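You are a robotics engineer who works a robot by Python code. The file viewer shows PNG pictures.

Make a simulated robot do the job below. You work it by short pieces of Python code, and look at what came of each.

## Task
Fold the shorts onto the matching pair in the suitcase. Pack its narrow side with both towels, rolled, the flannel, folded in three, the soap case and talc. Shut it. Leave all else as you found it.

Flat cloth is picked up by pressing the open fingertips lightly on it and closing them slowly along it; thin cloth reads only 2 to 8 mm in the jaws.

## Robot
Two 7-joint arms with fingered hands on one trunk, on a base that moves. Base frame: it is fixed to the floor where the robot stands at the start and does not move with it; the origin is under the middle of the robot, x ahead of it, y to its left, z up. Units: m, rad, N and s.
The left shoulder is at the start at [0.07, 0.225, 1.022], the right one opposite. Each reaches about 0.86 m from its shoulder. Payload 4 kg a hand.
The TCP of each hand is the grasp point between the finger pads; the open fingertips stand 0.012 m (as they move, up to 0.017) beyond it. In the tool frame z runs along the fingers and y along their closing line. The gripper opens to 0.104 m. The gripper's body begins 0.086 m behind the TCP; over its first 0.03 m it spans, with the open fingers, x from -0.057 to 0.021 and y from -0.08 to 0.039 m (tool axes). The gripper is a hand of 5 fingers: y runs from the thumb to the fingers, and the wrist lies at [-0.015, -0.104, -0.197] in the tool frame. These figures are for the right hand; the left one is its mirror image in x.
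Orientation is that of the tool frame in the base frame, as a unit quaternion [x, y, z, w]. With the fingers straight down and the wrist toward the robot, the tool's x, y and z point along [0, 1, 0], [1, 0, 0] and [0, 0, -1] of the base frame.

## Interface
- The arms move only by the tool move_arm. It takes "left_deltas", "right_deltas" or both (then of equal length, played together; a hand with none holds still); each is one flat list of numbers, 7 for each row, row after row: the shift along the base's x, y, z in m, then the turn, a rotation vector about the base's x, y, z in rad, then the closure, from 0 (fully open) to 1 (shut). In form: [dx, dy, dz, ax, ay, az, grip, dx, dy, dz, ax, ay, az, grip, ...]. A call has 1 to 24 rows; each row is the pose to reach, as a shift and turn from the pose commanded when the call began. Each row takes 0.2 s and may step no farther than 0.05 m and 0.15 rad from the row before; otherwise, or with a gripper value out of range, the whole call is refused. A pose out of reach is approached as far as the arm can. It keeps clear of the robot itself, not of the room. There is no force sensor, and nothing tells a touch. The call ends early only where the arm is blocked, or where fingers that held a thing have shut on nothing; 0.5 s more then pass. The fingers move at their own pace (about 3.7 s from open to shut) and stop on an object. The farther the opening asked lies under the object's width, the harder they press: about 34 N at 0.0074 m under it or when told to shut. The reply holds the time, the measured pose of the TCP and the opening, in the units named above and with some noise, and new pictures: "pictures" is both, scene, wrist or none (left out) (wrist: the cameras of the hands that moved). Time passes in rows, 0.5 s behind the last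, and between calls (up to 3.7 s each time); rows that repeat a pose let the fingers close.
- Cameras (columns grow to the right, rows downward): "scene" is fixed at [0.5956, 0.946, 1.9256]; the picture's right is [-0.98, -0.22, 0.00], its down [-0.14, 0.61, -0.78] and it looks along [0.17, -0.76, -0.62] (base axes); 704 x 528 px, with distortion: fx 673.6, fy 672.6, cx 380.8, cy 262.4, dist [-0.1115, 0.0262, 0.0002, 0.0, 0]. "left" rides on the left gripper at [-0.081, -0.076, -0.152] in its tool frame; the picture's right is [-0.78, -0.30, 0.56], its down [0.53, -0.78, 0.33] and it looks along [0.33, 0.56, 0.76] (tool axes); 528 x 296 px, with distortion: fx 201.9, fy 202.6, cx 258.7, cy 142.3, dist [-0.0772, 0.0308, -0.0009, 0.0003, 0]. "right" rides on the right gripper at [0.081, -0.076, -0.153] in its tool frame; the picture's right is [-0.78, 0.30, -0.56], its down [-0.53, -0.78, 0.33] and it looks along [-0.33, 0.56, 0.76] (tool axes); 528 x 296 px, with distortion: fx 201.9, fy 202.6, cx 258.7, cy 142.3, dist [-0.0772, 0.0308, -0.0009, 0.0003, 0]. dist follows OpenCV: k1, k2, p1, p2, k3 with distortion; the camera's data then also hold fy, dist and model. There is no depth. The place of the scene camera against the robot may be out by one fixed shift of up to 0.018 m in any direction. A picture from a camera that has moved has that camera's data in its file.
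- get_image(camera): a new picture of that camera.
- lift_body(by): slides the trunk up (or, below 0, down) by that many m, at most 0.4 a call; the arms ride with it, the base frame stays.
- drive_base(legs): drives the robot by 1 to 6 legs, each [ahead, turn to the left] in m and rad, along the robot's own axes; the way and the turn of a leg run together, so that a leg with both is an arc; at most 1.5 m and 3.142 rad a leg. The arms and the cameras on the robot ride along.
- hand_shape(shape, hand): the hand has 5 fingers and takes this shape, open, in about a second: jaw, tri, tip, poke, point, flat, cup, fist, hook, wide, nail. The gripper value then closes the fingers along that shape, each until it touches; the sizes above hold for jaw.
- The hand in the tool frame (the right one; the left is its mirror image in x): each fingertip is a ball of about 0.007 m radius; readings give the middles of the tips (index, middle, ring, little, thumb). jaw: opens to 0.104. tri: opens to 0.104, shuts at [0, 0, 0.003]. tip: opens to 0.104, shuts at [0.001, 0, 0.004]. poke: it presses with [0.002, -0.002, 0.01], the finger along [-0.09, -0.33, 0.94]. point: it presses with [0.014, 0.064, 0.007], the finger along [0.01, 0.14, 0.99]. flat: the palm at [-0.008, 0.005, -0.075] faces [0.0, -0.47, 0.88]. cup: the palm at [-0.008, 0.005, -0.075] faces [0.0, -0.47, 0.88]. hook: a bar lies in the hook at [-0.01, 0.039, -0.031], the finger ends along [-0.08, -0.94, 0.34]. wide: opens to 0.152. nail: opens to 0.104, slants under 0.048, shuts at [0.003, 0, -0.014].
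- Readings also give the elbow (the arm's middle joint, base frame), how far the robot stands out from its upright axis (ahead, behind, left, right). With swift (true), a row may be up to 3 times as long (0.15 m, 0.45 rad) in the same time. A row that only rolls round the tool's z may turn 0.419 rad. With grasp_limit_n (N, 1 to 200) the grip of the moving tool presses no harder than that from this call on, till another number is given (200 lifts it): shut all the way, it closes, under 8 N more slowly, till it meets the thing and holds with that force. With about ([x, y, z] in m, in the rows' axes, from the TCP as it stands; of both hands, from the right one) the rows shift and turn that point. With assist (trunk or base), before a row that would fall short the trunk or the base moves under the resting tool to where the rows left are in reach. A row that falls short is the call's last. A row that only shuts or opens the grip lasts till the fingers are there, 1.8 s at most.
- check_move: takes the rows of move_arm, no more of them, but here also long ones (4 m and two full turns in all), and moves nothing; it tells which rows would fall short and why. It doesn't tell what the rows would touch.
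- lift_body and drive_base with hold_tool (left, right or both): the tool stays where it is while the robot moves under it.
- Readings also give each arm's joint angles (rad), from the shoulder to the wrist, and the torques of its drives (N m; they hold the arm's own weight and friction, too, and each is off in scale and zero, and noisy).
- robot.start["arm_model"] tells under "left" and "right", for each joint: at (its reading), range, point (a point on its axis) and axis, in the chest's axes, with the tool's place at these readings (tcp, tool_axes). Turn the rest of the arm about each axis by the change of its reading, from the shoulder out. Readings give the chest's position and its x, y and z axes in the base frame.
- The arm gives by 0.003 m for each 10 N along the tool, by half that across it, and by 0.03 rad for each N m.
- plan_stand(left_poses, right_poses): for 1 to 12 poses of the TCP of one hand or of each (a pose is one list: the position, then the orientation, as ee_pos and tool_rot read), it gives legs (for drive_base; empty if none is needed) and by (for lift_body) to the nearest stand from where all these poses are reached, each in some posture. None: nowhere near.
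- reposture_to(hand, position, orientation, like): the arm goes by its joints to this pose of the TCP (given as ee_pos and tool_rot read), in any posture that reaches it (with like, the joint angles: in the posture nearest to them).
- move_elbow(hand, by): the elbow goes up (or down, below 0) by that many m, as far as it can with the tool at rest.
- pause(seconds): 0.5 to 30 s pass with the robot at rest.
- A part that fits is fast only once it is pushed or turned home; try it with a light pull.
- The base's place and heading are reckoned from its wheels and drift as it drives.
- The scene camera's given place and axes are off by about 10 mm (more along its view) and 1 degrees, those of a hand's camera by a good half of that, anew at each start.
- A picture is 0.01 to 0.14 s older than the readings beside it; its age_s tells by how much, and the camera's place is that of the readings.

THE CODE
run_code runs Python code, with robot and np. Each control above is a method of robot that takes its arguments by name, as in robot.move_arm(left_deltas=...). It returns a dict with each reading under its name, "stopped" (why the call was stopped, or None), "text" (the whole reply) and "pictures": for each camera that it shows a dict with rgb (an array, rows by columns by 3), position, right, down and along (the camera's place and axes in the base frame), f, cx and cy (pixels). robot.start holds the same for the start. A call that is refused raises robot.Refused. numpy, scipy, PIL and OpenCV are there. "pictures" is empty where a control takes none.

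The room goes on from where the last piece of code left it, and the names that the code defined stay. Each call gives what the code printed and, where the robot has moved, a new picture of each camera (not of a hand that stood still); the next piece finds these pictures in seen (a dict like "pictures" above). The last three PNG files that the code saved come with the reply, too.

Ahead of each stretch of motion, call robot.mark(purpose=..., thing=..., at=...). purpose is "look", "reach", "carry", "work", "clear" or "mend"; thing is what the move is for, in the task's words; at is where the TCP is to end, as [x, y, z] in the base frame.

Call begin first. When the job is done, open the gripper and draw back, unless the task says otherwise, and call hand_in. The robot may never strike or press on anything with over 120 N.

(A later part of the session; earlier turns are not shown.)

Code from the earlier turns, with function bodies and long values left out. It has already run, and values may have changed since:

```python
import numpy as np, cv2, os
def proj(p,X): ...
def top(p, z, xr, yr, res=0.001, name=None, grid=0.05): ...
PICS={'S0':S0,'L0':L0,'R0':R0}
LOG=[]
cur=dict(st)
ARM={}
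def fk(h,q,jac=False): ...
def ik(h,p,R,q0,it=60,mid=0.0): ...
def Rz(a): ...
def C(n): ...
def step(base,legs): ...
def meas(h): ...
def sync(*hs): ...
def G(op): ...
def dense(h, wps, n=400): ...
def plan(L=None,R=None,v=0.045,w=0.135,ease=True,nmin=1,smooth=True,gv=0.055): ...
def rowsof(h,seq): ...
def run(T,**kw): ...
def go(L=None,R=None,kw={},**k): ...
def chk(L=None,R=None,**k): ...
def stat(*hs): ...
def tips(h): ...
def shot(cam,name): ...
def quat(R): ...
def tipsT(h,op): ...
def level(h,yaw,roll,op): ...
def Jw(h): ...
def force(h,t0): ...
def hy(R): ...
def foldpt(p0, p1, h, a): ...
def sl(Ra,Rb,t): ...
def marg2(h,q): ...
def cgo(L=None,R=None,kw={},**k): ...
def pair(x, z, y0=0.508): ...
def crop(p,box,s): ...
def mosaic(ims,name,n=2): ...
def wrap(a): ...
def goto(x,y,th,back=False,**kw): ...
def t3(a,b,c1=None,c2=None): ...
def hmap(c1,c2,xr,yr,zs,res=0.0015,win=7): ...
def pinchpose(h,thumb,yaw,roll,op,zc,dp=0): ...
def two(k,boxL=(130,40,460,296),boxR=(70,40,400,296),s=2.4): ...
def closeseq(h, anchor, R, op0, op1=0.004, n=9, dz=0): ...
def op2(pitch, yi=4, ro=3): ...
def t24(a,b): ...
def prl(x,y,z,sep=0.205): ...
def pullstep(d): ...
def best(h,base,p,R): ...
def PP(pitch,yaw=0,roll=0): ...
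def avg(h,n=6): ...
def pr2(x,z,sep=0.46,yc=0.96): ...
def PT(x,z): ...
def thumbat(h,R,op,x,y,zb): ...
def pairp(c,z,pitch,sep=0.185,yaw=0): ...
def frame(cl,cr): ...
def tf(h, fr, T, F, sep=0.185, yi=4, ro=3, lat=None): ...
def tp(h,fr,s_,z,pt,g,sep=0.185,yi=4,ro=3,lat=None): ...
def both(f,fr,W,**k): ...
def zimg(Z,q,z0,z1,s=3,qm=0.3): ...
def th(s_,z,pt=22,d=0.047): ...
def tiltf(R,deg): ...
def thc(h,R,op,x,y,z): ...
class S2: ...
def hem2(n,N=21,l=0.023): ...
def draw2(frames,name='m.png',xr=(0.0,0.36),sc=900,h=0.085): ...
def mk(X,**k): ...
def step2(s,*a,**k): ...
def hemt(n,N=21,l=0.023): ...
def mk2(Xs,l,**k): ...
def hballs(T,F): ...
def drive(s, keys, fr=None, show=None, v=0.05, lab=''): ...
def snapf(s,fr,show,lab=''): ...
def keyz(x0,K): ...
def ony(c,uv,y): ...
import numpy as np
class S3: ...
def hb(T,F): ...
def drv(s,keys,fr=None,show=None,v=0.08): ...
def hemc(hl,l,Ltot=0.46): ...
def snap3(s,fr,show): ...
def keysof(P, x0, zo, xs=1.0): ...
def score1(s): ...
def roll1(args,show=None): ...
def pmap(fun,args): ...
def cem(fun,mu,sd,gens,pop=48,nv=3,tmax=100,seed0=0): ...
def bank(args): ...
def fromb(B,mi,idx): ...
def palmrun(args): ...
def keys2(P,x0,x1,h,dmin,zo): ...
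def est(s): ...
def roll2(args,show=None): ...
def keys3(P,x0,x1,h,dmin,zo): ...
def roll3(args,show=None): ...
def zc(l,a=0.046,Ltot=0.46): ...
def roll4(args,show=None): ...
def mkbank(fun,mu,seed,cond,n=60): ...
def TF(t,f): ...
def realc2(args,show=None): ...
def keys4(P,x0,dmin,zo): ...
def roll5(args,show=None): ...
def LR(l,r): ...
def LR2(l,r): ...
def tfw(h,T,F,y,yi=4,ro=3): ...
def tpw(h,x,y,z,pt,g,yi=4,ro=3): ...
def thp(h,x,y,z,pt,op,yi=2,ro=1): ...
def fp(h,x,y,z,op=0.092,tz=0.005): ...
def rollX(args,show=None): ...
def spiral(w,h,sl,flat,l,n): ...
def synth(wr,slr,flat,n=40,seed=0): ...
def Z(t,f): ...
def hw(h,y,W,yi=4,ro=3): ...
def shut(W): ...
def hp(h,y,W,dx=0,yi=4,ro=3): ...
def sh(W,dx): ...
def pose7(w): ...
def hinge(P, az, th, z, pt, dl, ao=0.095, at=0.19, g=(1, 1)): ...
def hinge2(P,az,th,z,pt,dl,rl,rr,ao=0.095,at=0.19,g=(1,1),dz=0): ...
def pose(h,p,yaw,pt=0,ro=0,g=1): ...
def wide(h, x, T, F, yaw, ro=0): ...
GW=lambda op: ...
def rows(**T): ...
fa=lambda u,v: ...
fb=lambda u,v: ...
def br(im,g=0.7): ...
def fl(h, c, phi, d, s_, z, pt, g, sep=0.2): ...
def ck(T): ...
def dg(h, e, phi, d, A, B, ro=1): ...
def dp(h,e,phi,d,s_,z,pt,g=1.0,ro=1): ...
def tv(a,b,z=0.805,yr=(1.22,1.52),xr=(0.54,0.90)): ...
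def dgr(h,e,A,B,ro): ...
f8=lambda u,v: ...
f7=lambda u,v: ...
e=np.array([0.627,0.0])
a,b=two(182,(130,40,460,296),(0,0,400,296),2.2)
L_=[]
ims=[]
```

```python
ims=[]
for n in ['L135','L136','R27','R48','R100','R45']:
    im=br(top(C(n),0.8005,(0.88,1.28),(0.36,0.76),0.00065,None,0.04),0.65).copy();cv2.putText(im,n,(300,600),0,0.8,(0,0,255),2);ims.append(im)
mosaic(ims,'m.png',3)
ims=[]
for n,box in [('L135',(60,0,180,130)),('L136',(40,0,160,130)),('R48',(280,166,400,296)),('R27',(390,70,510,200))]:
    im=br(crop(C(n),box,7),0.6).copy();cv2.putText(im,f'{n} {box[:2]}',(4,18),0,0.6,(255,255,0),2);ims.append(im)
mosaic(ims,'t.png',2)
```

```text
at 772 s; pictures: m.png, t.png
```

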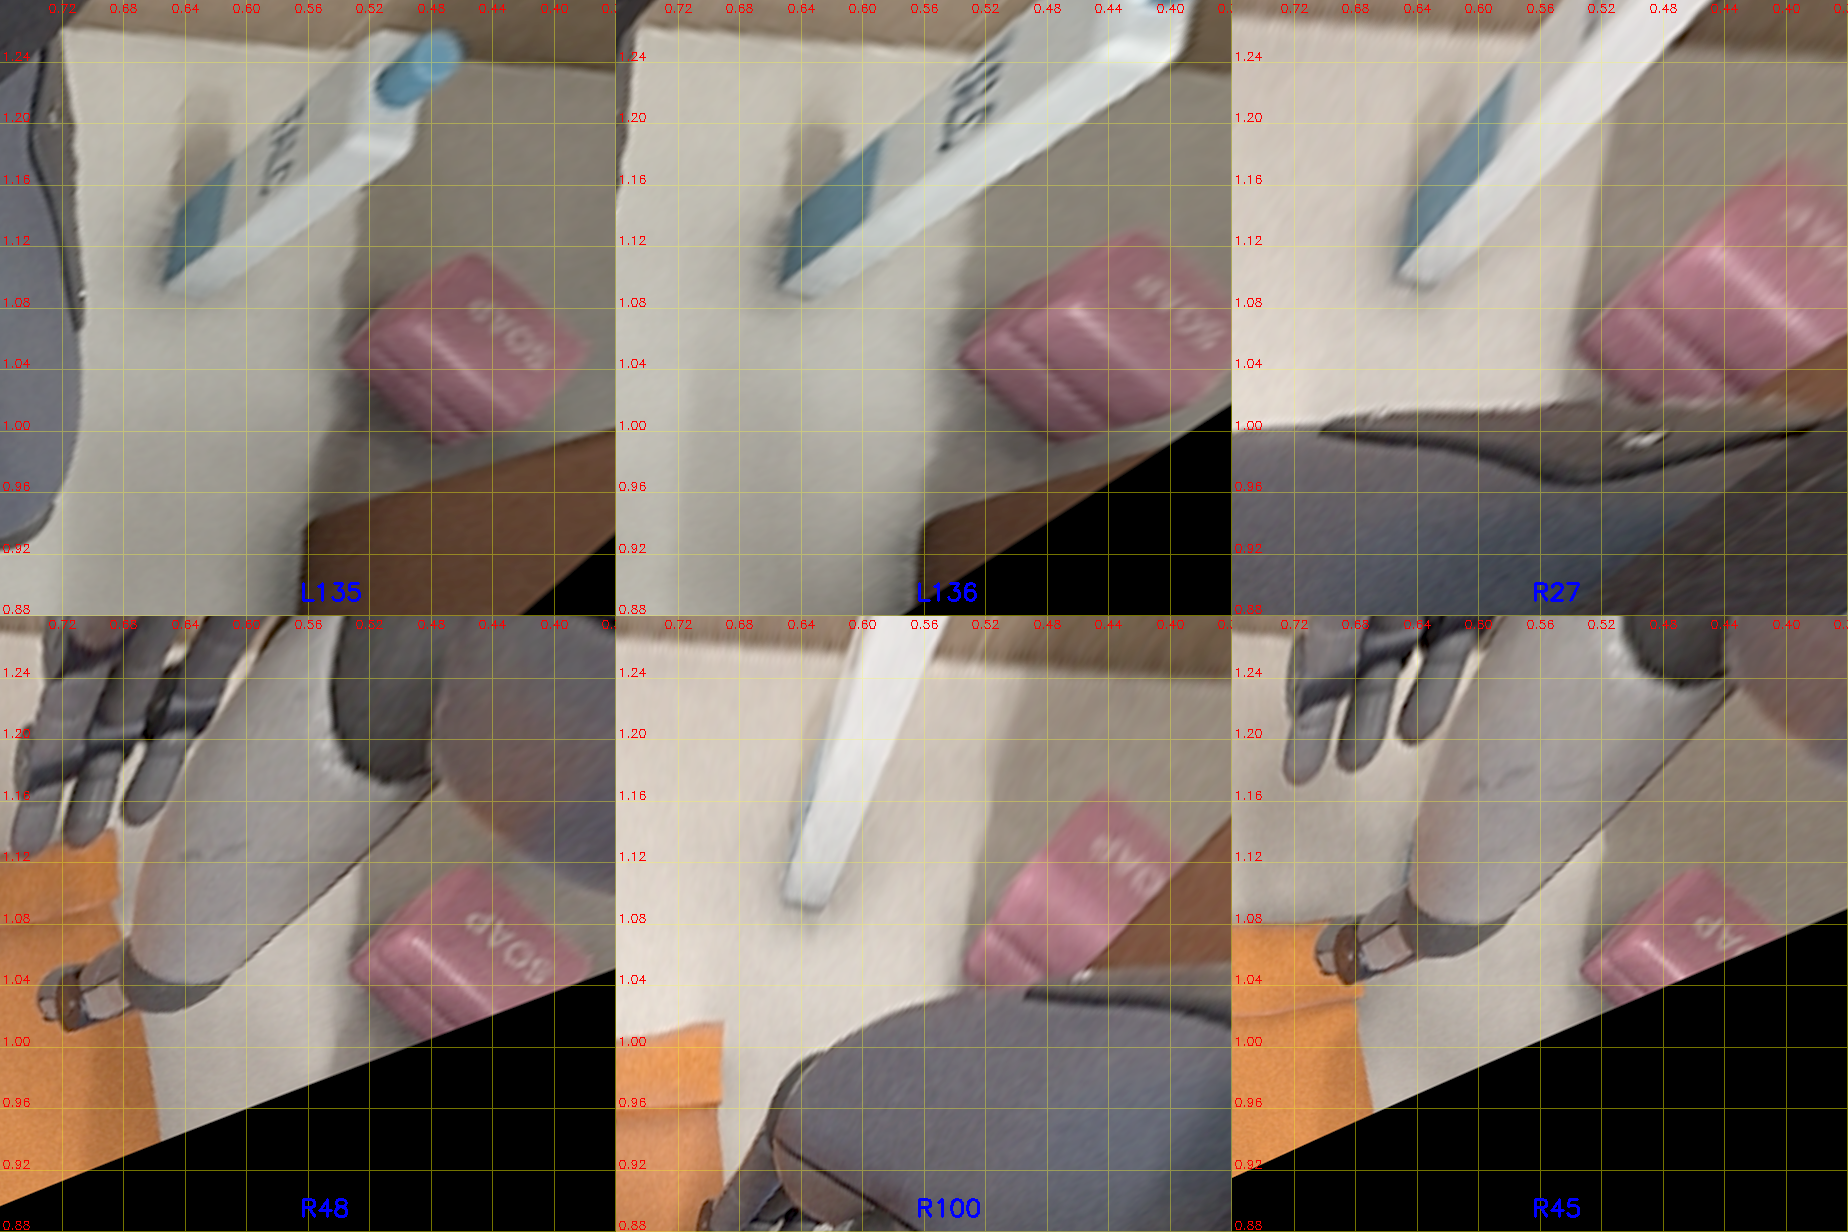

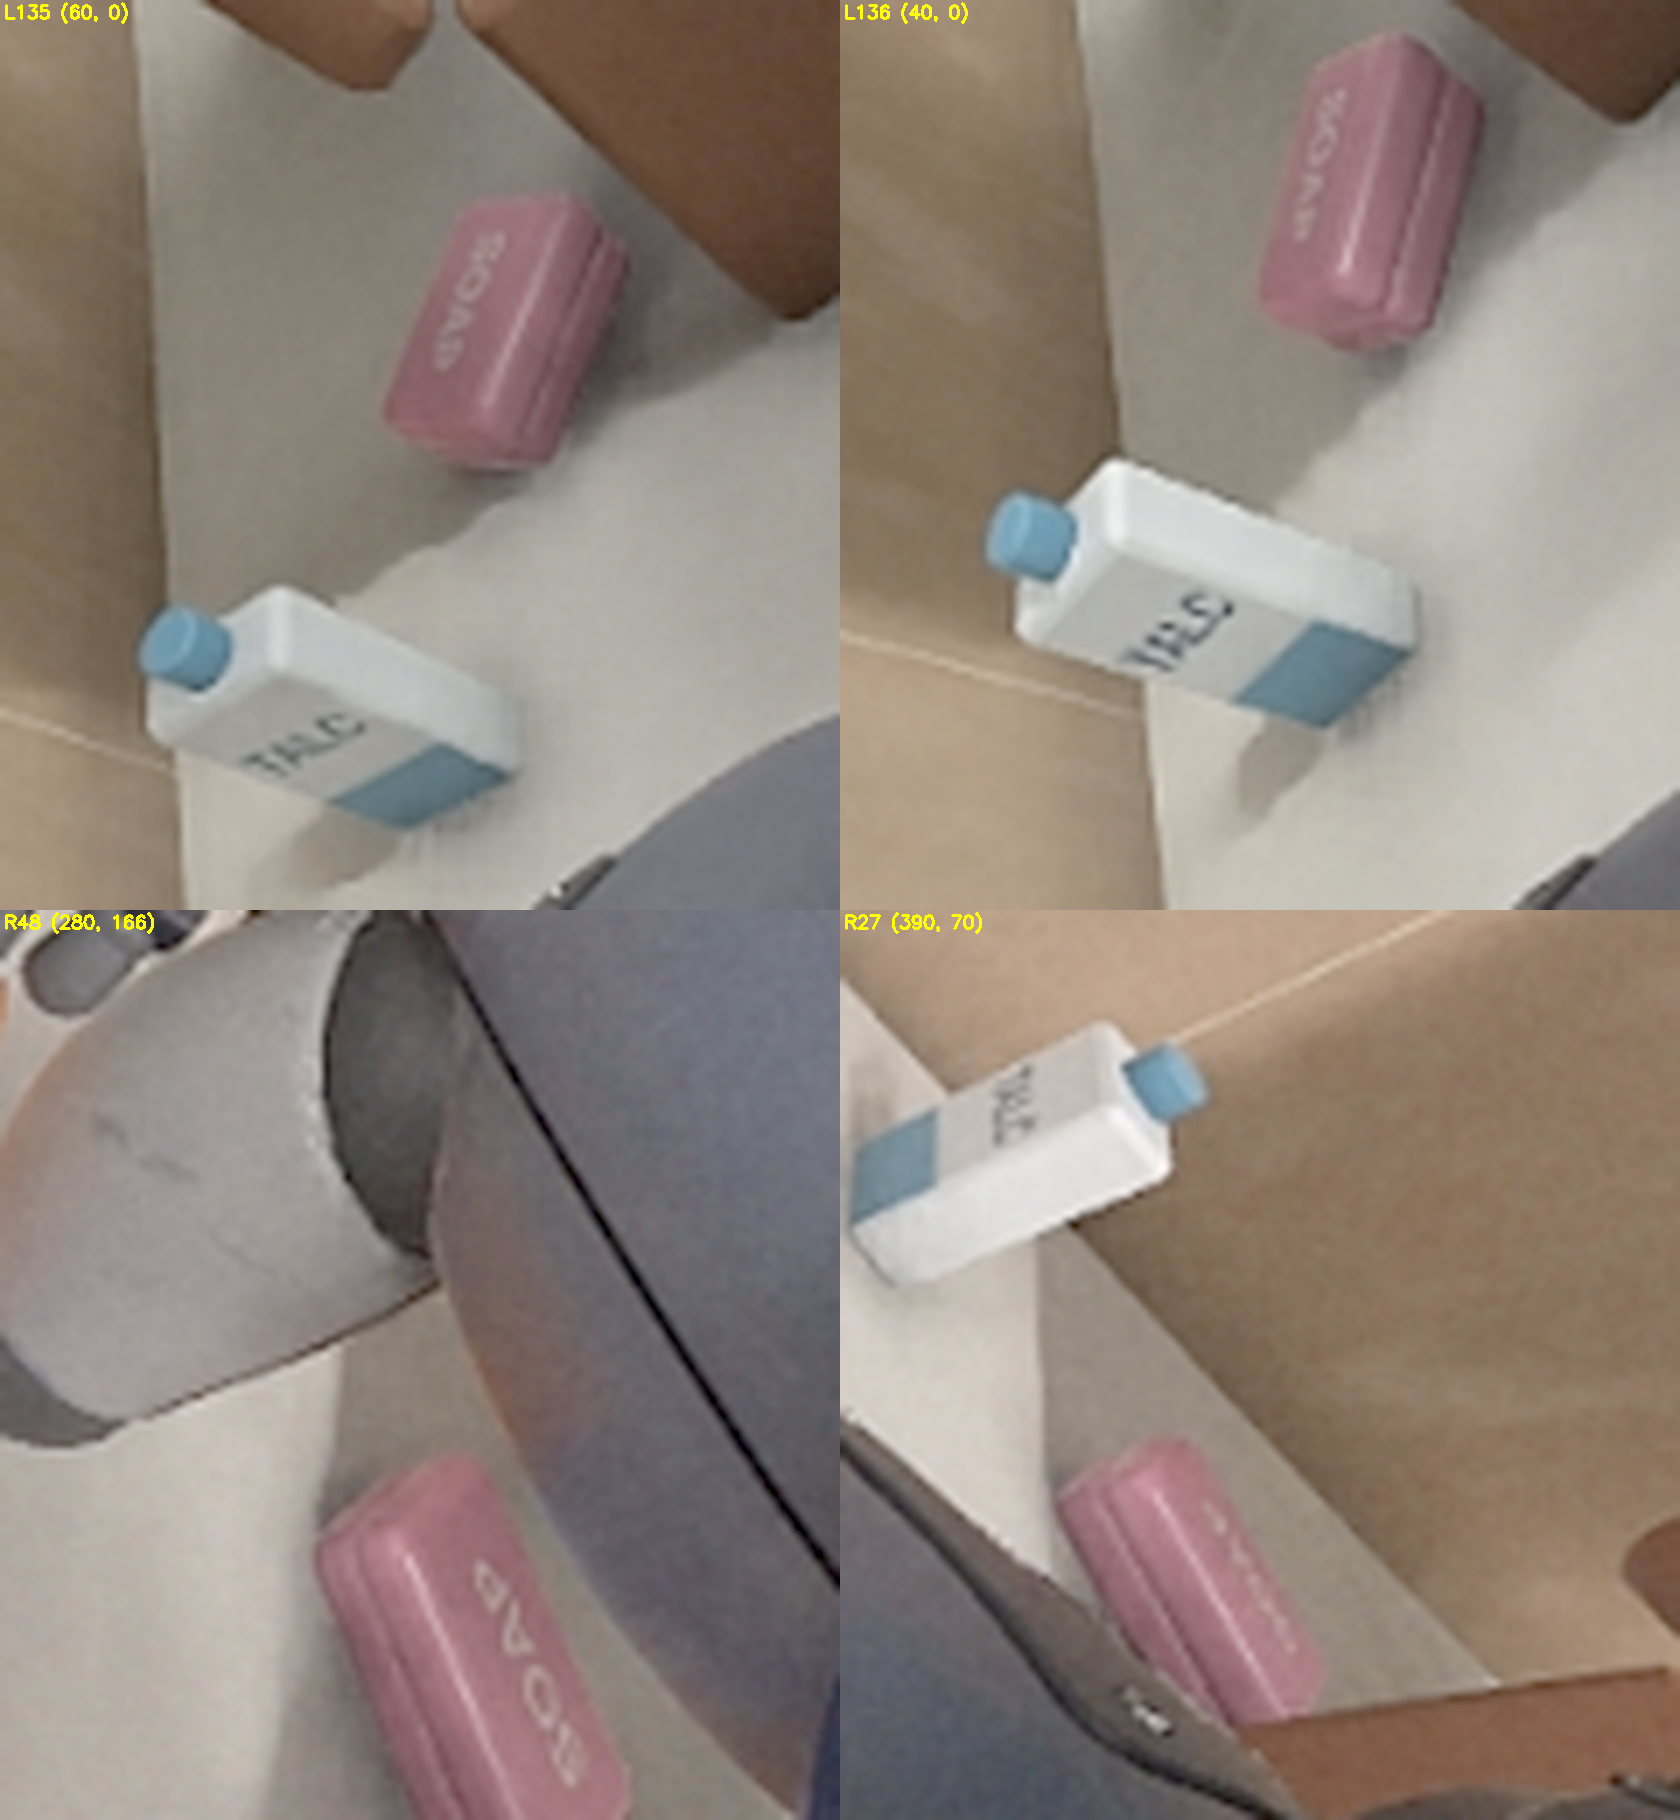

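```python
L_=[]
for n in PICS:
    if n[0] in 'LR':
        try: p=C(n)
        except Exception as ex_: continue
        uv=proj(p,[[1.1,0.555,1.28],[0.95,0.56,0.92]]);d=np.linalg.norm(np.array(p['position'])-[1.05,0.56,1.1])
        if (uv[:,0]>5).all() and (uv[:,0]<523).all() and (uv[:,1]>5).all() and (uv[:,1]<291).all(): L_.append((round(d,2),n,np.round(p['position'],2),uv.round().tolist()))
L_.sort(key=lambda t:t[0])
for t in L_: print(t)
ims=[]
for n in ['L147','L148','L156','L173']:
    im=br(crop(C(n),(0,0,260,170),3.7),0.7).copy();cv2.putText(im,n,(4,18),0,0.6,(255,255,0),2);ims.append(im)
mosaic(ims,'m.png',2)
```

```text
(np.float64(0.47), 'R18', array([0.71, 0.74, 1.37]), [[398.0, 58.0], [259.0, 177.0]])
(np.float64(0.57), 'R39', array([0.7 , 0.83, 1.47]), [[344.0, 108.0], [245.0, 198.0]])
(np.float64(0.58), 'R38', array([0.7 , 0.83, 1.47]), [[344.0, 108.0], [245.0, 198.0]])
(np.float64(0.6), 'R41', array([0.63, 0.8 , 1.44]), [[324.0, 151.0], [221.0, 238.0]])
(np.float64(0.61), 'R2', array([0.69, 0.89, 1.47]), [[416.0, 209.0], [276.0, 252.0]])
(np.float64(0.65), 'R3', array([0.78, 0.93, 1.56]), [[376.0, 254.0], [251.0, 282.0]])
(np.float64(0.66), 'R25', array([0.74, 1.05, 1.43]), [[400.0, 185.0], [299.0, 272.0]])
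(np.float64(0.66), 'R26', array([0.74, 1.05, 1.43]), [[400.0, 185.0], [299.0, 272.0]])
(np.float64(0.73), 'R42', array([0.46, 0.77, 1.48]), [[415.0, 166.0], [296.0, 206.0]])
(np.float64(0.78), 'L0', array([0.42, 0.24, 1.42]), [[137.0, 38.0], [226.0, 122.0]])
(np.float64(0.96), 'R1', array([0.17, 0.47, 1.47]), [[483.0, 246.0], [348.0, 236.0]])
(np.float64(1.1), 'L161', array([0.56, 1.54, 0.97]), [[42.0, 51.0], [150.0, 90.0]])
(np.float64(1.12), 'L158', array([0.56, 1.54, 0.89]), [[134.0, 104.0], [201.0, 143.0]])
(np.float64(1.13), 'L157', array([0.56, 1.55, 0.88]), [[136.0, 102.0], [201.0, 141.0]])
(np.float64(1.21), 'L162', array([0.59, 1.66, 0.91]), [[111.0, 71.0], [185.0, 105.0]])
(np.float64(1.24), 'L163', array([0.59, 1.69, 0.91]), [[115.0, 70.0], [187.0, 104.0]])
at 772 s; pictures: m.png
```

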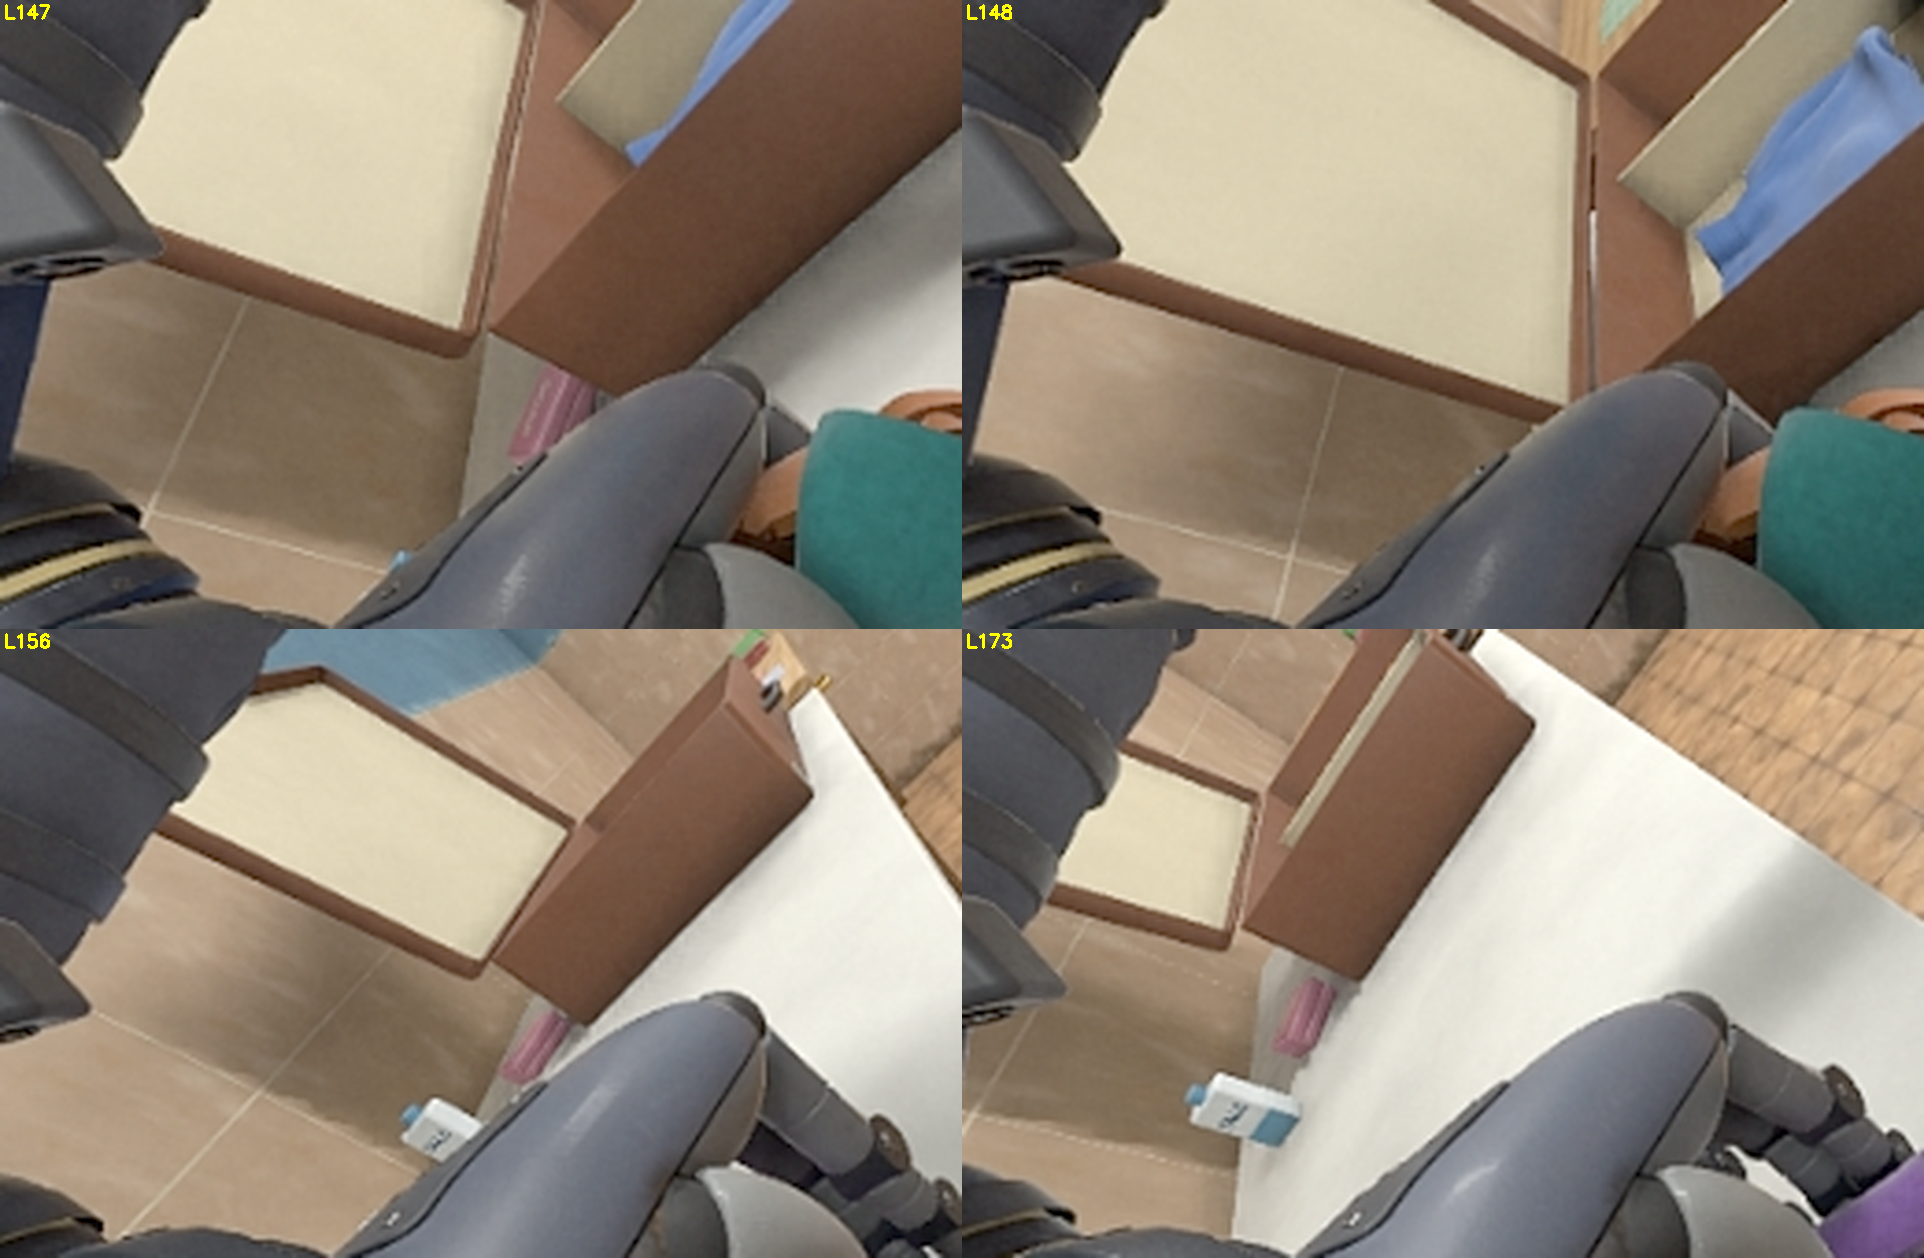

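```python
SU=dict(BL=np.array([0.942,0.563]),th=-0.066,D=0.385,W=0.615,top=0.92,ang=112,t=0.022,gap=0.004)
def suf(S):
    e1=np.array([np.cos(S['th']),np.sin(S['th']),0]);e2=np.array([-e1[1],e1[0],0]);o=np.r_[S['BL'],0]
    return o,e1,e2
def lidpt(S,r,w,n,ang=None):
    # r: from the hinge along the lid, w: from the left side to the right, n: out from the lid's rim plane
    o,e1,e2=suf(S);a=np.radians(S['ang'] if ang is None else ang);d=-np.cos(a)*e1+np.array([0,0,np.sin(a)]);nn=np.sin(a)*e1+np.array([0,0,np.cos(a)])
    return o+S['gap']*e1+[0,0,S['top']]-w*e2+(r+S['gap'])*d+n*nn
def edges(S):
    o,e1,e2=suf(S);E=[]
    B=lambda i,j,k:o-i*S['D']*e1-j*S['W']*e2+[0,0,S['top'] if k else 0.8005]
    Ld=lambda i,j,k:lidpt(S,i*S['D'],j*S['W'],k*S['t'])
    for f in (B,Ld):
        for a in (0,1):
            for b in (0,1): E+=[(f(0,a,b),f(1,a,b)),(f(a,0,b),f(a,1,b)),(f(a,b,0),f(a,b,1))]
    return E
def overlay(n,S,s=1.8,extra=[]):
    p=C(n) if isinstance(n,str) else n;im=br(crop(p,(0,0,p['rgb'].shape[1],p['rgb'].shape[0]),s),0.75).copy()
    for A,B in edges(S)+extra:
        uv=(proj(p,np.linspace(A,B,20))+0.5)*s
        for q0,q1 in zip(uv[:-1],uv[1:]):
            if min(q0.min(),q1.min())>-300 and max(q0.max(),q1.max())<2500: cv2.line(im,tuple(q0.astype(int).tolist()),tuple(q1.astype(int).tolist()),(0,255,0),1)
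    if isinstance(n,str): cv2.putText(im,n,(4,18),0,0.6,(255,255,0),2)
    return im
mosaic([overlay(n,SU) for n in ['L147','R18','R2','L0','L161','R175']],'m.png',2)
```

```text
at 772 s; pictures: m.png
```

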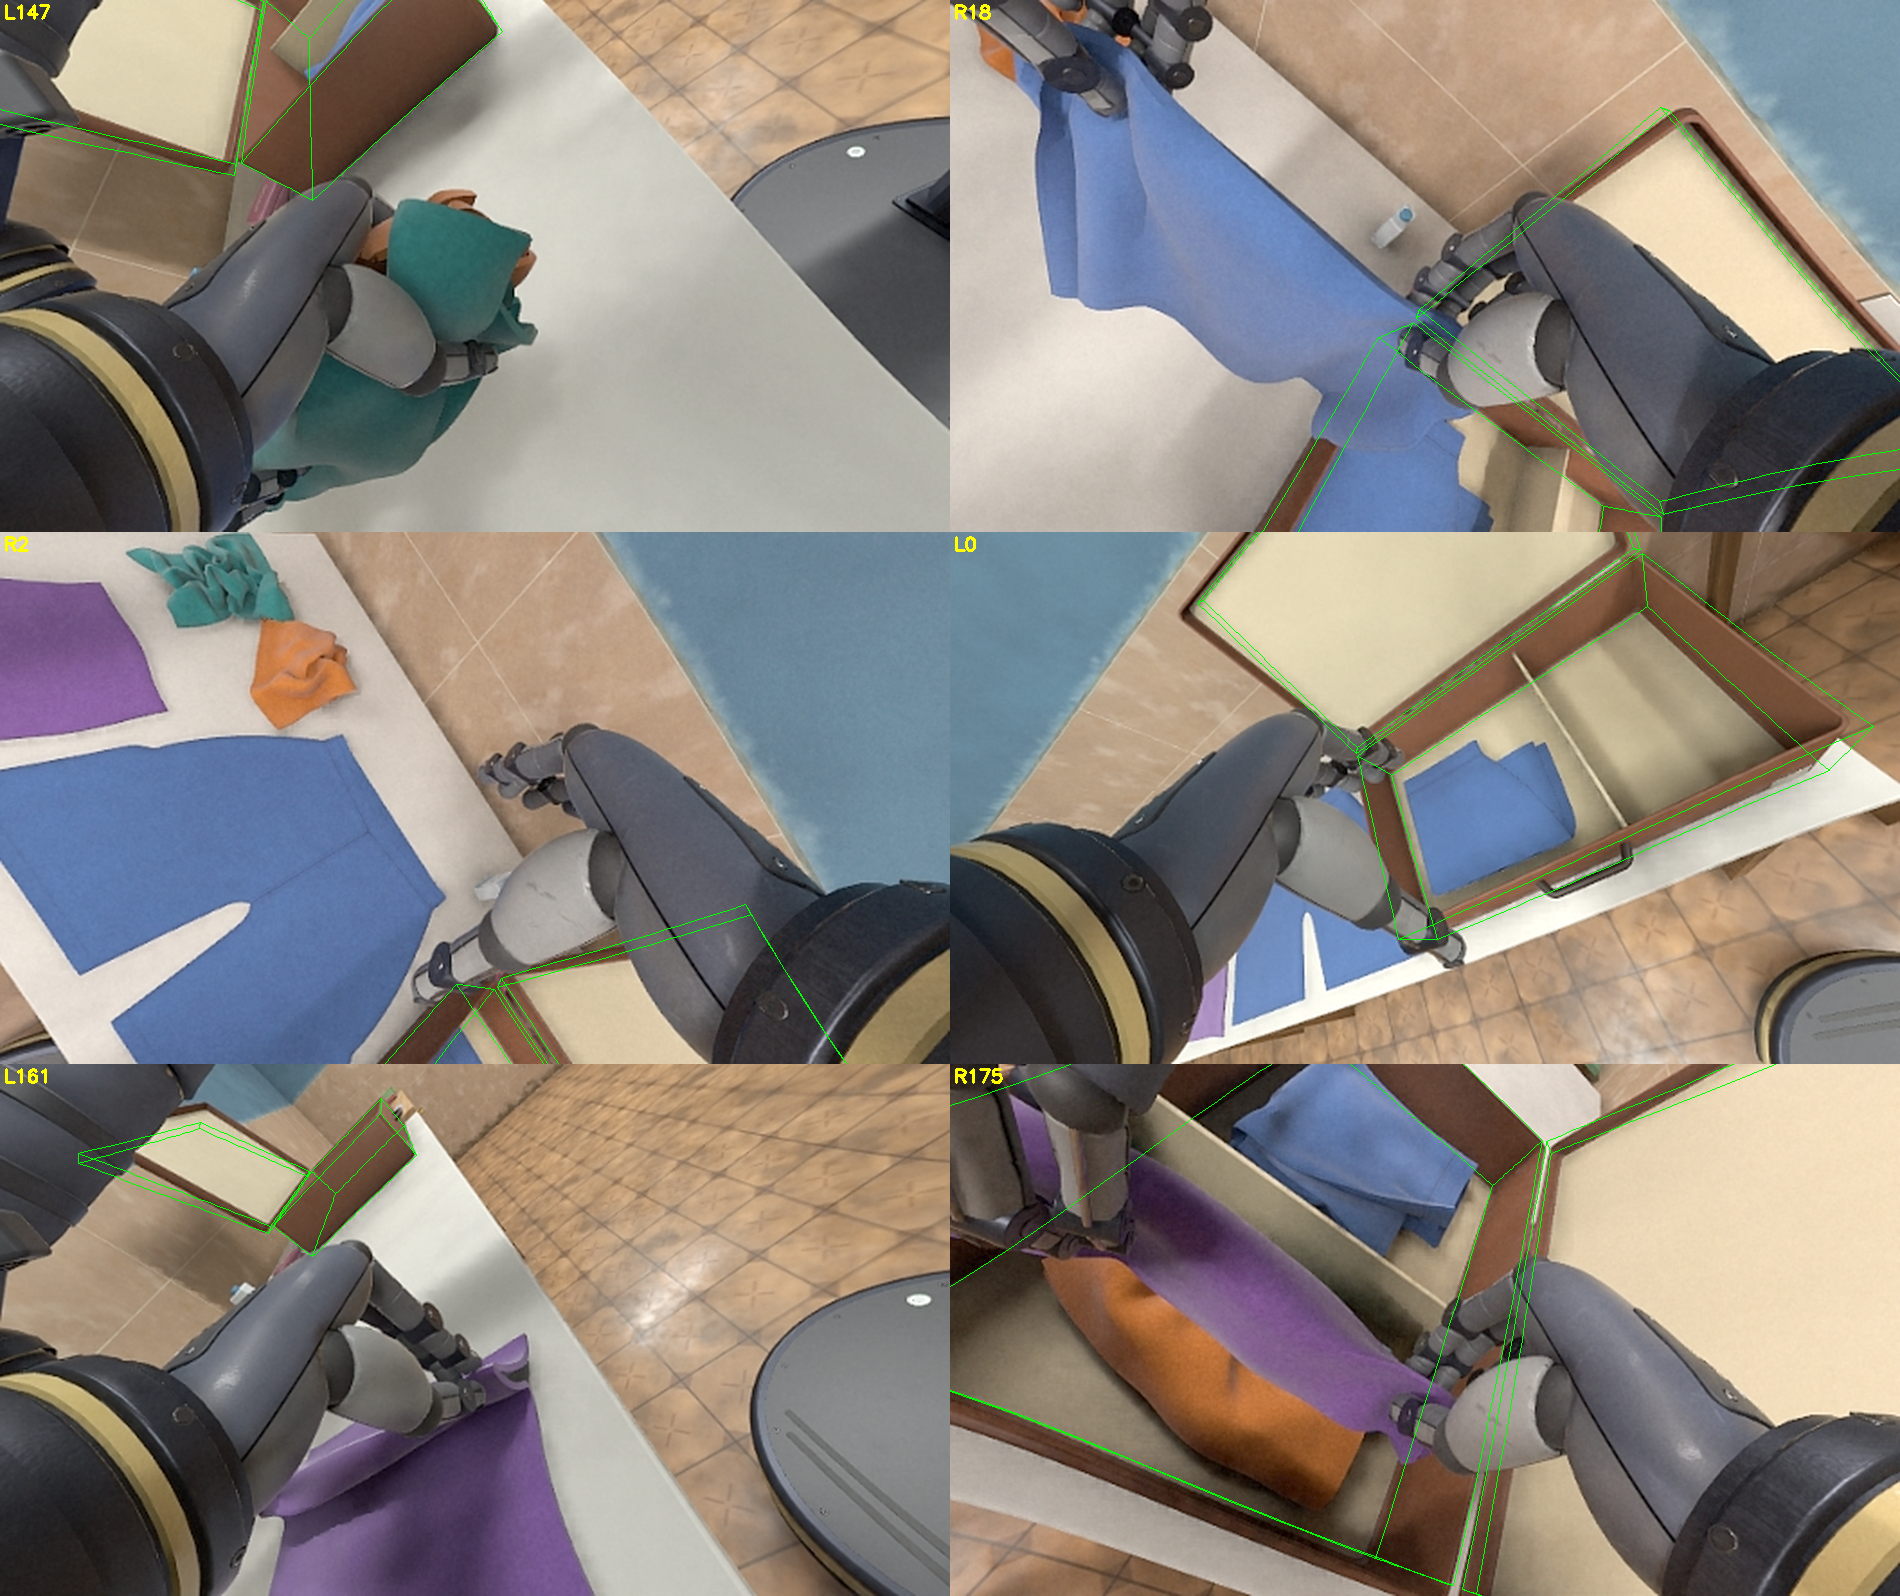

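```python
SU.update(ang=105,D=0.388,t=0.024)
mosaic([overlay(n,SU) for n in ['L147','R18','L157','L0','L161','R175']],'m.png',2)
print(lidpt(SU,0.388,0,0),lidpt(SU,0.388,0.3075,0))
```

```text
[1.0472 0.556  1.2986] [1.0269 0.2492 1.2986]
at 772 s; pictures: m.png
```

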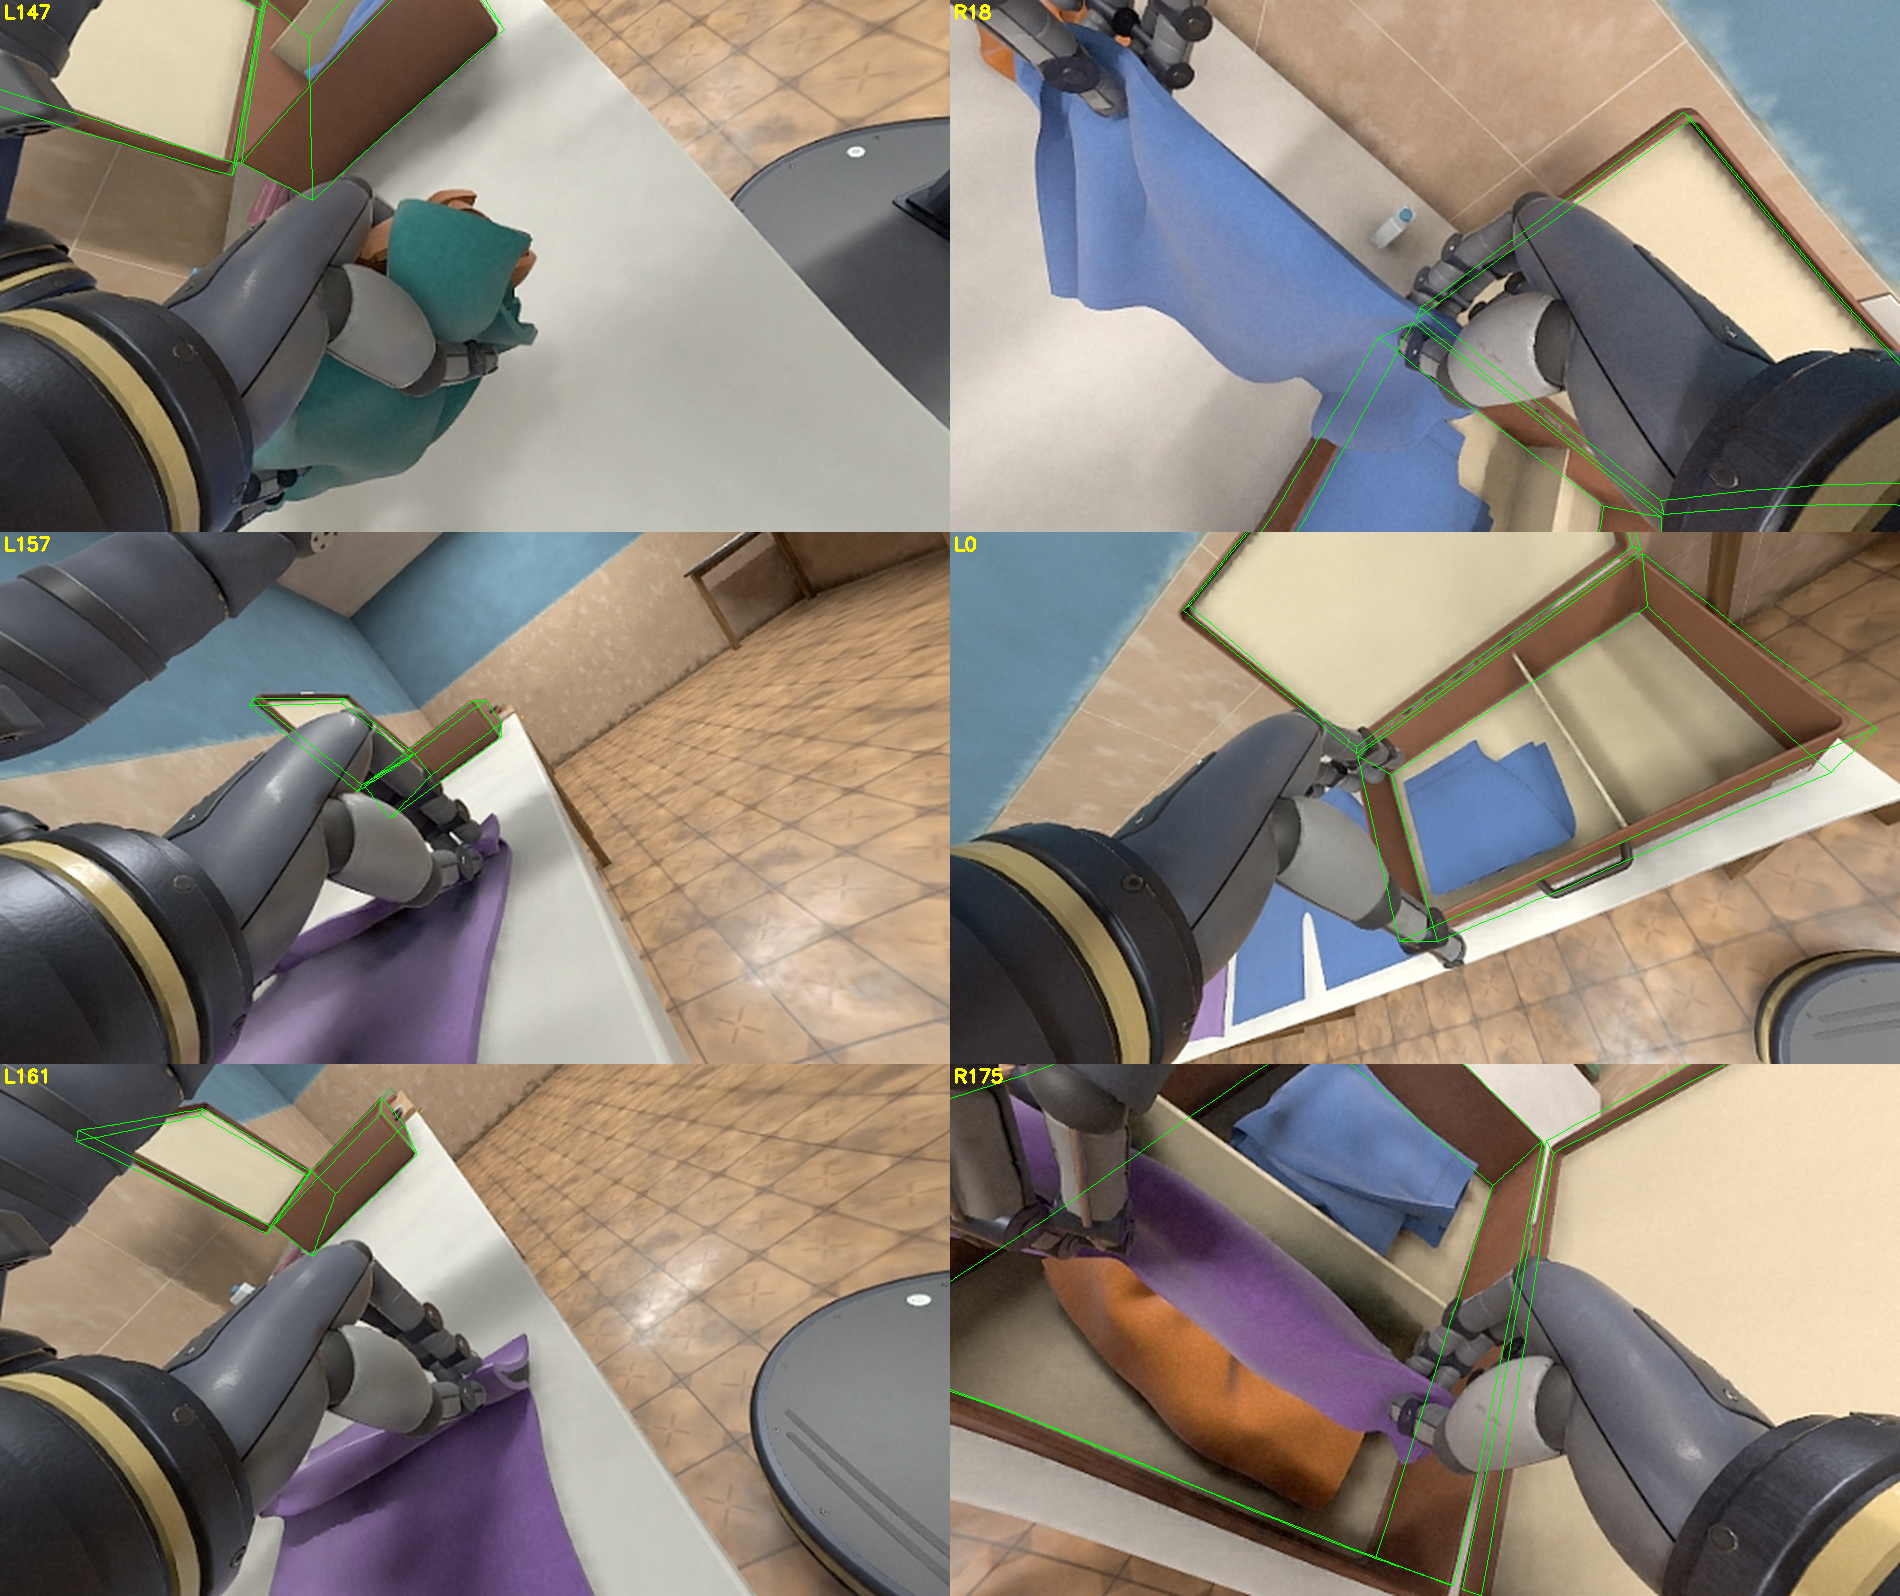

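```python
def handsph(h,op):
    s=1 if h=='right' else -1;S=[];y=op/2+0.0072
    for x,zt,kx in [(0.006,0.004,0.010),(-0.011,0.004,-0.009),(-0.027,0.0,-0.028),(-0.042,-0.014,-0.046)]:
        tip=np.array([x,y,zt]);mid=np.array([(x+kx)/2,0.03+0.55*y,-0.035+zt*0.5]);kn=np.array([kx,0.028,-0.085])
        for t in (0,0.5): S.append((*(tip+(mid-tip)*t),0.0075+0.004*t))
        for t in (0,0.5,1): S.append((*(mid+(kn-mid)*t),0.0115))
    tip=np.array([0,-y,0.003]);mid=np.array([0.004,-0.022-0.55*y,-0.04]);kn=np.array([0.0,-0.05,-0.095])
    for t in (0,0.5): S.append((*(tip+(mid-tip)*t),0.0075+0.006*t))
    for t in (0,0.5,1): S.append((*(mid+(kn-mid)*t),0.014+0.008*t))
    for x in (-0.036,0.0):
        for yy,zz in [(0.016,-0.103),(-0.02,-0.115),(-0.056,-0.108),(-0.04,-0.135)]: S.append((x,yy,zz,0.024))
    S+=[(-0.015,-0.07,-0.155,0.042),(-0.015,-0.104,-0.197,0.045),(0.089,-0.085,-0.165,0.026),(0.04,-0.09,-0.18,0.018)]
    S=np.array(S);S[:,0]*=s;return S
def boxd(P,c,A,hs):
    q=np.abs((P-c)@A)-hs;return np.linalg.norm(np.maximum(q,0),axis=1)+np.minimum(q.max(1),0)
def obst(S,ang=None,solid=True):
    o,e1,e2=suf(S);ez=np.array([0,0,1.]);A=np.c_[e1,e2,ez];O={}
    bx=lambda x0,x1,y0,y1,z0,z1:(o+e1*(x0+x1)/2+e2*(y0+y1)/2+ez*(z0+z1)/2,A,np.array([x1-x0,y1-y0,z1-z0])/2)
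    D,W,T=S['D'],S['W'],S['top']
    if solid:O['case']=bx(-D,0,-W,0,0.8,T)
    else: O.update(back=bx(-0.008,0,-W,0,0.8,T),front=bx(-D,-D+0.008,-W,0,0.8,T),lw=bx(-D,0,-0.008,0,0.8,T),rw=bx(-D,0,-W,-W+0.008,0.8,T),div=bx(-D,0,-W+0.226,-W+0.232,0.8,0.897))
    a=np.radians(S['ang'] if ang is None else ang);d=-np.cos(a)*e1+np.sin(a)*ez;nn=np.sin(a)*e1+np.cos(a)*ez
    O['lid']=(lidpt(S,D/2,W/2,S['t']/2,ang),np.c_[d,e2,nn],np.array([D+0.006,W,S['t']])/2)
    O['wall']=bx(0.31,0.5,-2,2,0,2);O['table']=bx(-0.44,0.31,-0.62,1.05,0.7,0.8005)
    return O
def clear(h,p,R,op,O,elb=None,skip=('table',)):
    S=handsph(h,op);P=S[:,:3]@R.T+p;r=S[:,3]
    if elb is not None:
        w=P[-3];P=np.vstack([P,np.linspace(w,elb,8)]);r=np.r_[r,np.full(8,0.045)]
    return {k:float((boxd(P,*b)-r).min()) for k,b in O.items() if k not in skip}
OB=obst(SU);cs=np.array([1.040,0.492,0.82]);ax=np.array([0.656,0.755,0])
for h in ('right','left'):
    s=1 if h=='left' else -1;res=[]
    for yaw in (-41,-51,-61):
        for pt in (0,10,20):
            for ro in (0,10,20,30,40,50):
                R_=pose(h,(0,0,0),yaw,pt,s*ro)[1]
                for off in ((0.0,0.012) if h=='left' else (0.012,0.024)):
                    p=cs+off*ax;c=clear(h,p,R_,0.075,OB,skip=());res.append((min(c['lid'],c['case']),c['table'],yaw,pt,ro,off,p+R_@[s*0.015,-0.104,-0.197]))
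    res=[t for t in res if t[1]>0.0];res.sort(key=lambda t:-t[0])
    print(h)
    for t in [t for t in res if t[0]>0.012 and t[4]<=40][::3]: print(np.round(t[:6],3),t[6].round(3))
```

```text
right
[  0.068   0.005 -61.      0.     40.      0.024] [1.106 0.657 0.981]
[  0.057   0.002 -61.     10.     40.      0.012] [1.085 0.671 0.96 ]
[  0.049   0.006 -61.      0.     30.      0.024] [1.08  0.643 0.998]
[  0.045   0.005 -41.      0.     40.      0.024] [1.053 0.665 0.981]
[  0.039   0.002 -41.     10.     40.      0.024] [1.033 0.683 0.96 ]
[  0.035   0.005 -41.      0.     40.      0.012] [1.045 0.656 0.981]
[  0.031   0.006 -51.      0.     30.      0.012] [1.049 0.636 0.998]
[  0.028   0.001 -61.     10.     20.      0.024] [1.037 0.654 0.989]
[  0.021   0.006 -41.      0.     30.      0.012] [1.025 0.634 0.998]
[  0.018   0.001 -61.     10.     20.      0.012] [1.029 0.645 0.989]
left
[  0.044   0.002 -61.     10.     40.      0.012] [1.107 0.679 0.941]
[  0.02    0.002 -51.     10.     40.      0.   ] [1.067 0.678 0.941]
at 772 s; pictures: none, as the robot has not moved
```

```python
def tochest(st,p,R):
    Q=Rz(-st[2]);return Q@(np.array(p)-[st[0],st[1],st[3]]),Q@R
SEED={'left':[[1.3,0.6,-1.6,1.8,1.7,-0.9,-0.4],[1.0,0.4,-0.8,1.0,0.8,-0.3,0],[1.2,0.3,-1.6,0.8,1.6,-0.6,0.6],[0.9,0.5,-1.2,1.3,2.3,-0.6,-1.2],[0.8,0.3,-0.3,1.2,0,0.2,0.2]]}
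SEED['right']=SEED['left']
def sol(h,st,p,R,seeds=None):
    pc,Rc=tochest(st,p,R);best=None;rg=ARM[h]['rg']
    for q0 in seeds or SEED[h]:
        q,e=ik(h,pc,Rc,q0)
        if e<1e-3:
            m=np.minimum(q-rg[:,0],rg[:,1]-q).min();P=fk(h,q)[2];el=Rz(st[2])@P[3]+[st[0],st[1],st[3]]
            if best is None or m>best[0]: best=(m,q,el,P[3])
    return best
def rp(h,p,yaw,pt,lean,g=1.0):
    # lean>0: wrist toward the index side
    return pose(h,p,yaw,pt,-lean,g)
print(rp('right',(0,0,0),0,0,30)[1]@[-0.015,-0.104,-0.197],rp('left',(0,0,0),0,0,30)[1]@[0.015,-0.104,-0.197])
tal=np.array([1.116,0.635,0.862])
GT=rp('left',tal,-99,0,52);GS=rp('right',cs+0.018*ax+[0,0,-0.001],-46,0,40)
print(clear('left',GT[0],GT[1],0.06,OB,skip=()),clear('right',GS[0],GS[1],0.075,OB,skip=()))
res=[]
for x in (0.25,0.28):
  for y in (0.6,0.7,0.8,0.9):
    for th in (0,-15,-30):
      for z in (1.05,1.15):
        st=(x,y,np.radians(th),z);a=sol('left',st,GT[0],GT[1]);b=sol('right',st,GS[0],GS[1])
        res.append((x,y,th,z,None if a is None else round(a[0],2),None if b is None else round(b[0],2)))
print([r for r in res if r[4] is not None and r[5] is not None]);print(sum(r[4] is not None for r in res),sum(r[5] is not None for r in res))
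print([r for r in res if r[4] is not None]);print([r for r in res if r[5] is not None])
```

```text
[-0.104   0.0855  0.1781] [-0.104  -0.0855  0.1781]
{'case': 0.09052981079964484, 'lid': 0.06844812784232421, 'wall': 0.12045690509345344, 'table': 0.04680928957705705} {'case': 0.07145517302298632, 'lid': 0.045977530857152345, 'wall': 0.11630685457873774, 'table': 0.004079096569404812}
[]
23 0
[(0.25, 0.6, -15, 1.05, np.float64(0.66), None), (0.25, 0.6, -15, 1.15, np.float64(0.42), None), (0.25, 0.6, -30, 1.05, np.float64(1.0), None), (0.25, 0.6, -30, 1.15, np.float64(0.87), None), (0.25, 0.7, -15, 1.05, np.float64(0.47), None), (0.25, 0.7, -30, 1.05, np.float64(1.0), None), (0.25, 0.7, -30, 1.15, np.float64(0.86), None), (0.25, 0.8, -30, 1.05, np.float64(0.8), None), (0.25, 0.8, -30, 1.15, np.float64(0.63), None), (0.25, 0.9, -30, 1.05, np.float64(0.12), None), (0.28, 0.6, -15, 1.05, np.float64(0.93), None), (0.28, 0.6, -15, 1.15, np.float64(0.78), None), (0.28, 0.6, -30, 1.05, np.float64(1.05), None), (0.28, 0.6, -30, 1.15, np.float64(0.89), None), (0.28, 0.7, -15, 1.05, np.float64(0.81), None), (0.28, 0.7, -15, 1.15, np.float64(0.63), None), (0.28, 0.7, -30, 1.05, np.float64(1.19), None), (0.28, 0.7, -30, 1.15, np.float64(1.07), None), (0.28, 0.8, -15, 1.05, np.float64(0.45), None), (0.28, 0.8, -30, 1.05, np.float64(1.02), None), (0.28, 0.8, -30, 1.15, np.float64(0.89), None), (0.28, 0.9, -30, 1.05, np.float64(0.66), None), (0.28, 0.9, -30, 1.15, np.float64(0.43), None)]
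[]
at 772 s; pictures: none, as the robot has not moved
```

```python
print([n for n in PICS if n[0]=='S'][:60])
print([(n,np.round(C(n)['position'],2).tolist()) for n in PICS if n[0] in 'LR' and C(n)['position'][0]<0.45])
mosaic([br(crop(C(n),(0,0,528,296),1.8)) for n in ['R1','L1','R0','L0'] if n in PICS],'m.png',2)
print(sorted({(round(l['robot x, y, heading'][0],2),round(l['robot x, y, heading'][1],1),round(l['robot x, y, heading'][2],1)) for l in LOG if 'robot x, y, heading' in l}))
print(min(l['stands out'][0] for l in LOG if 'stands out' in l))
```

```text
['S0', 'S1', 'S2', 'S147', 'S149', 'S150', 'S151', 'S152', 'S153', 'S176', 'S177', 'S178']
[('L0', [0.42, 0.24, 1.42]), ('L1', [-0.15, 0.46, 1.42]), ('R1', [0.17, 0.47, 1.47])]
[(-0.0, 0.0, 1.3), (0.18, 0.1, -0.1), (0.21, 0.7, 0.4), (0.22, 1.4, -0.1), (0.24, 0.8, -0.4), (0.24, 0.8, -0.3), (0.26, 1.0, -0.1), (0.3, 0.8, 0.4), (0.33, 1.1, -0.1)]
0.39
at 772 s; pictures: m.png
```

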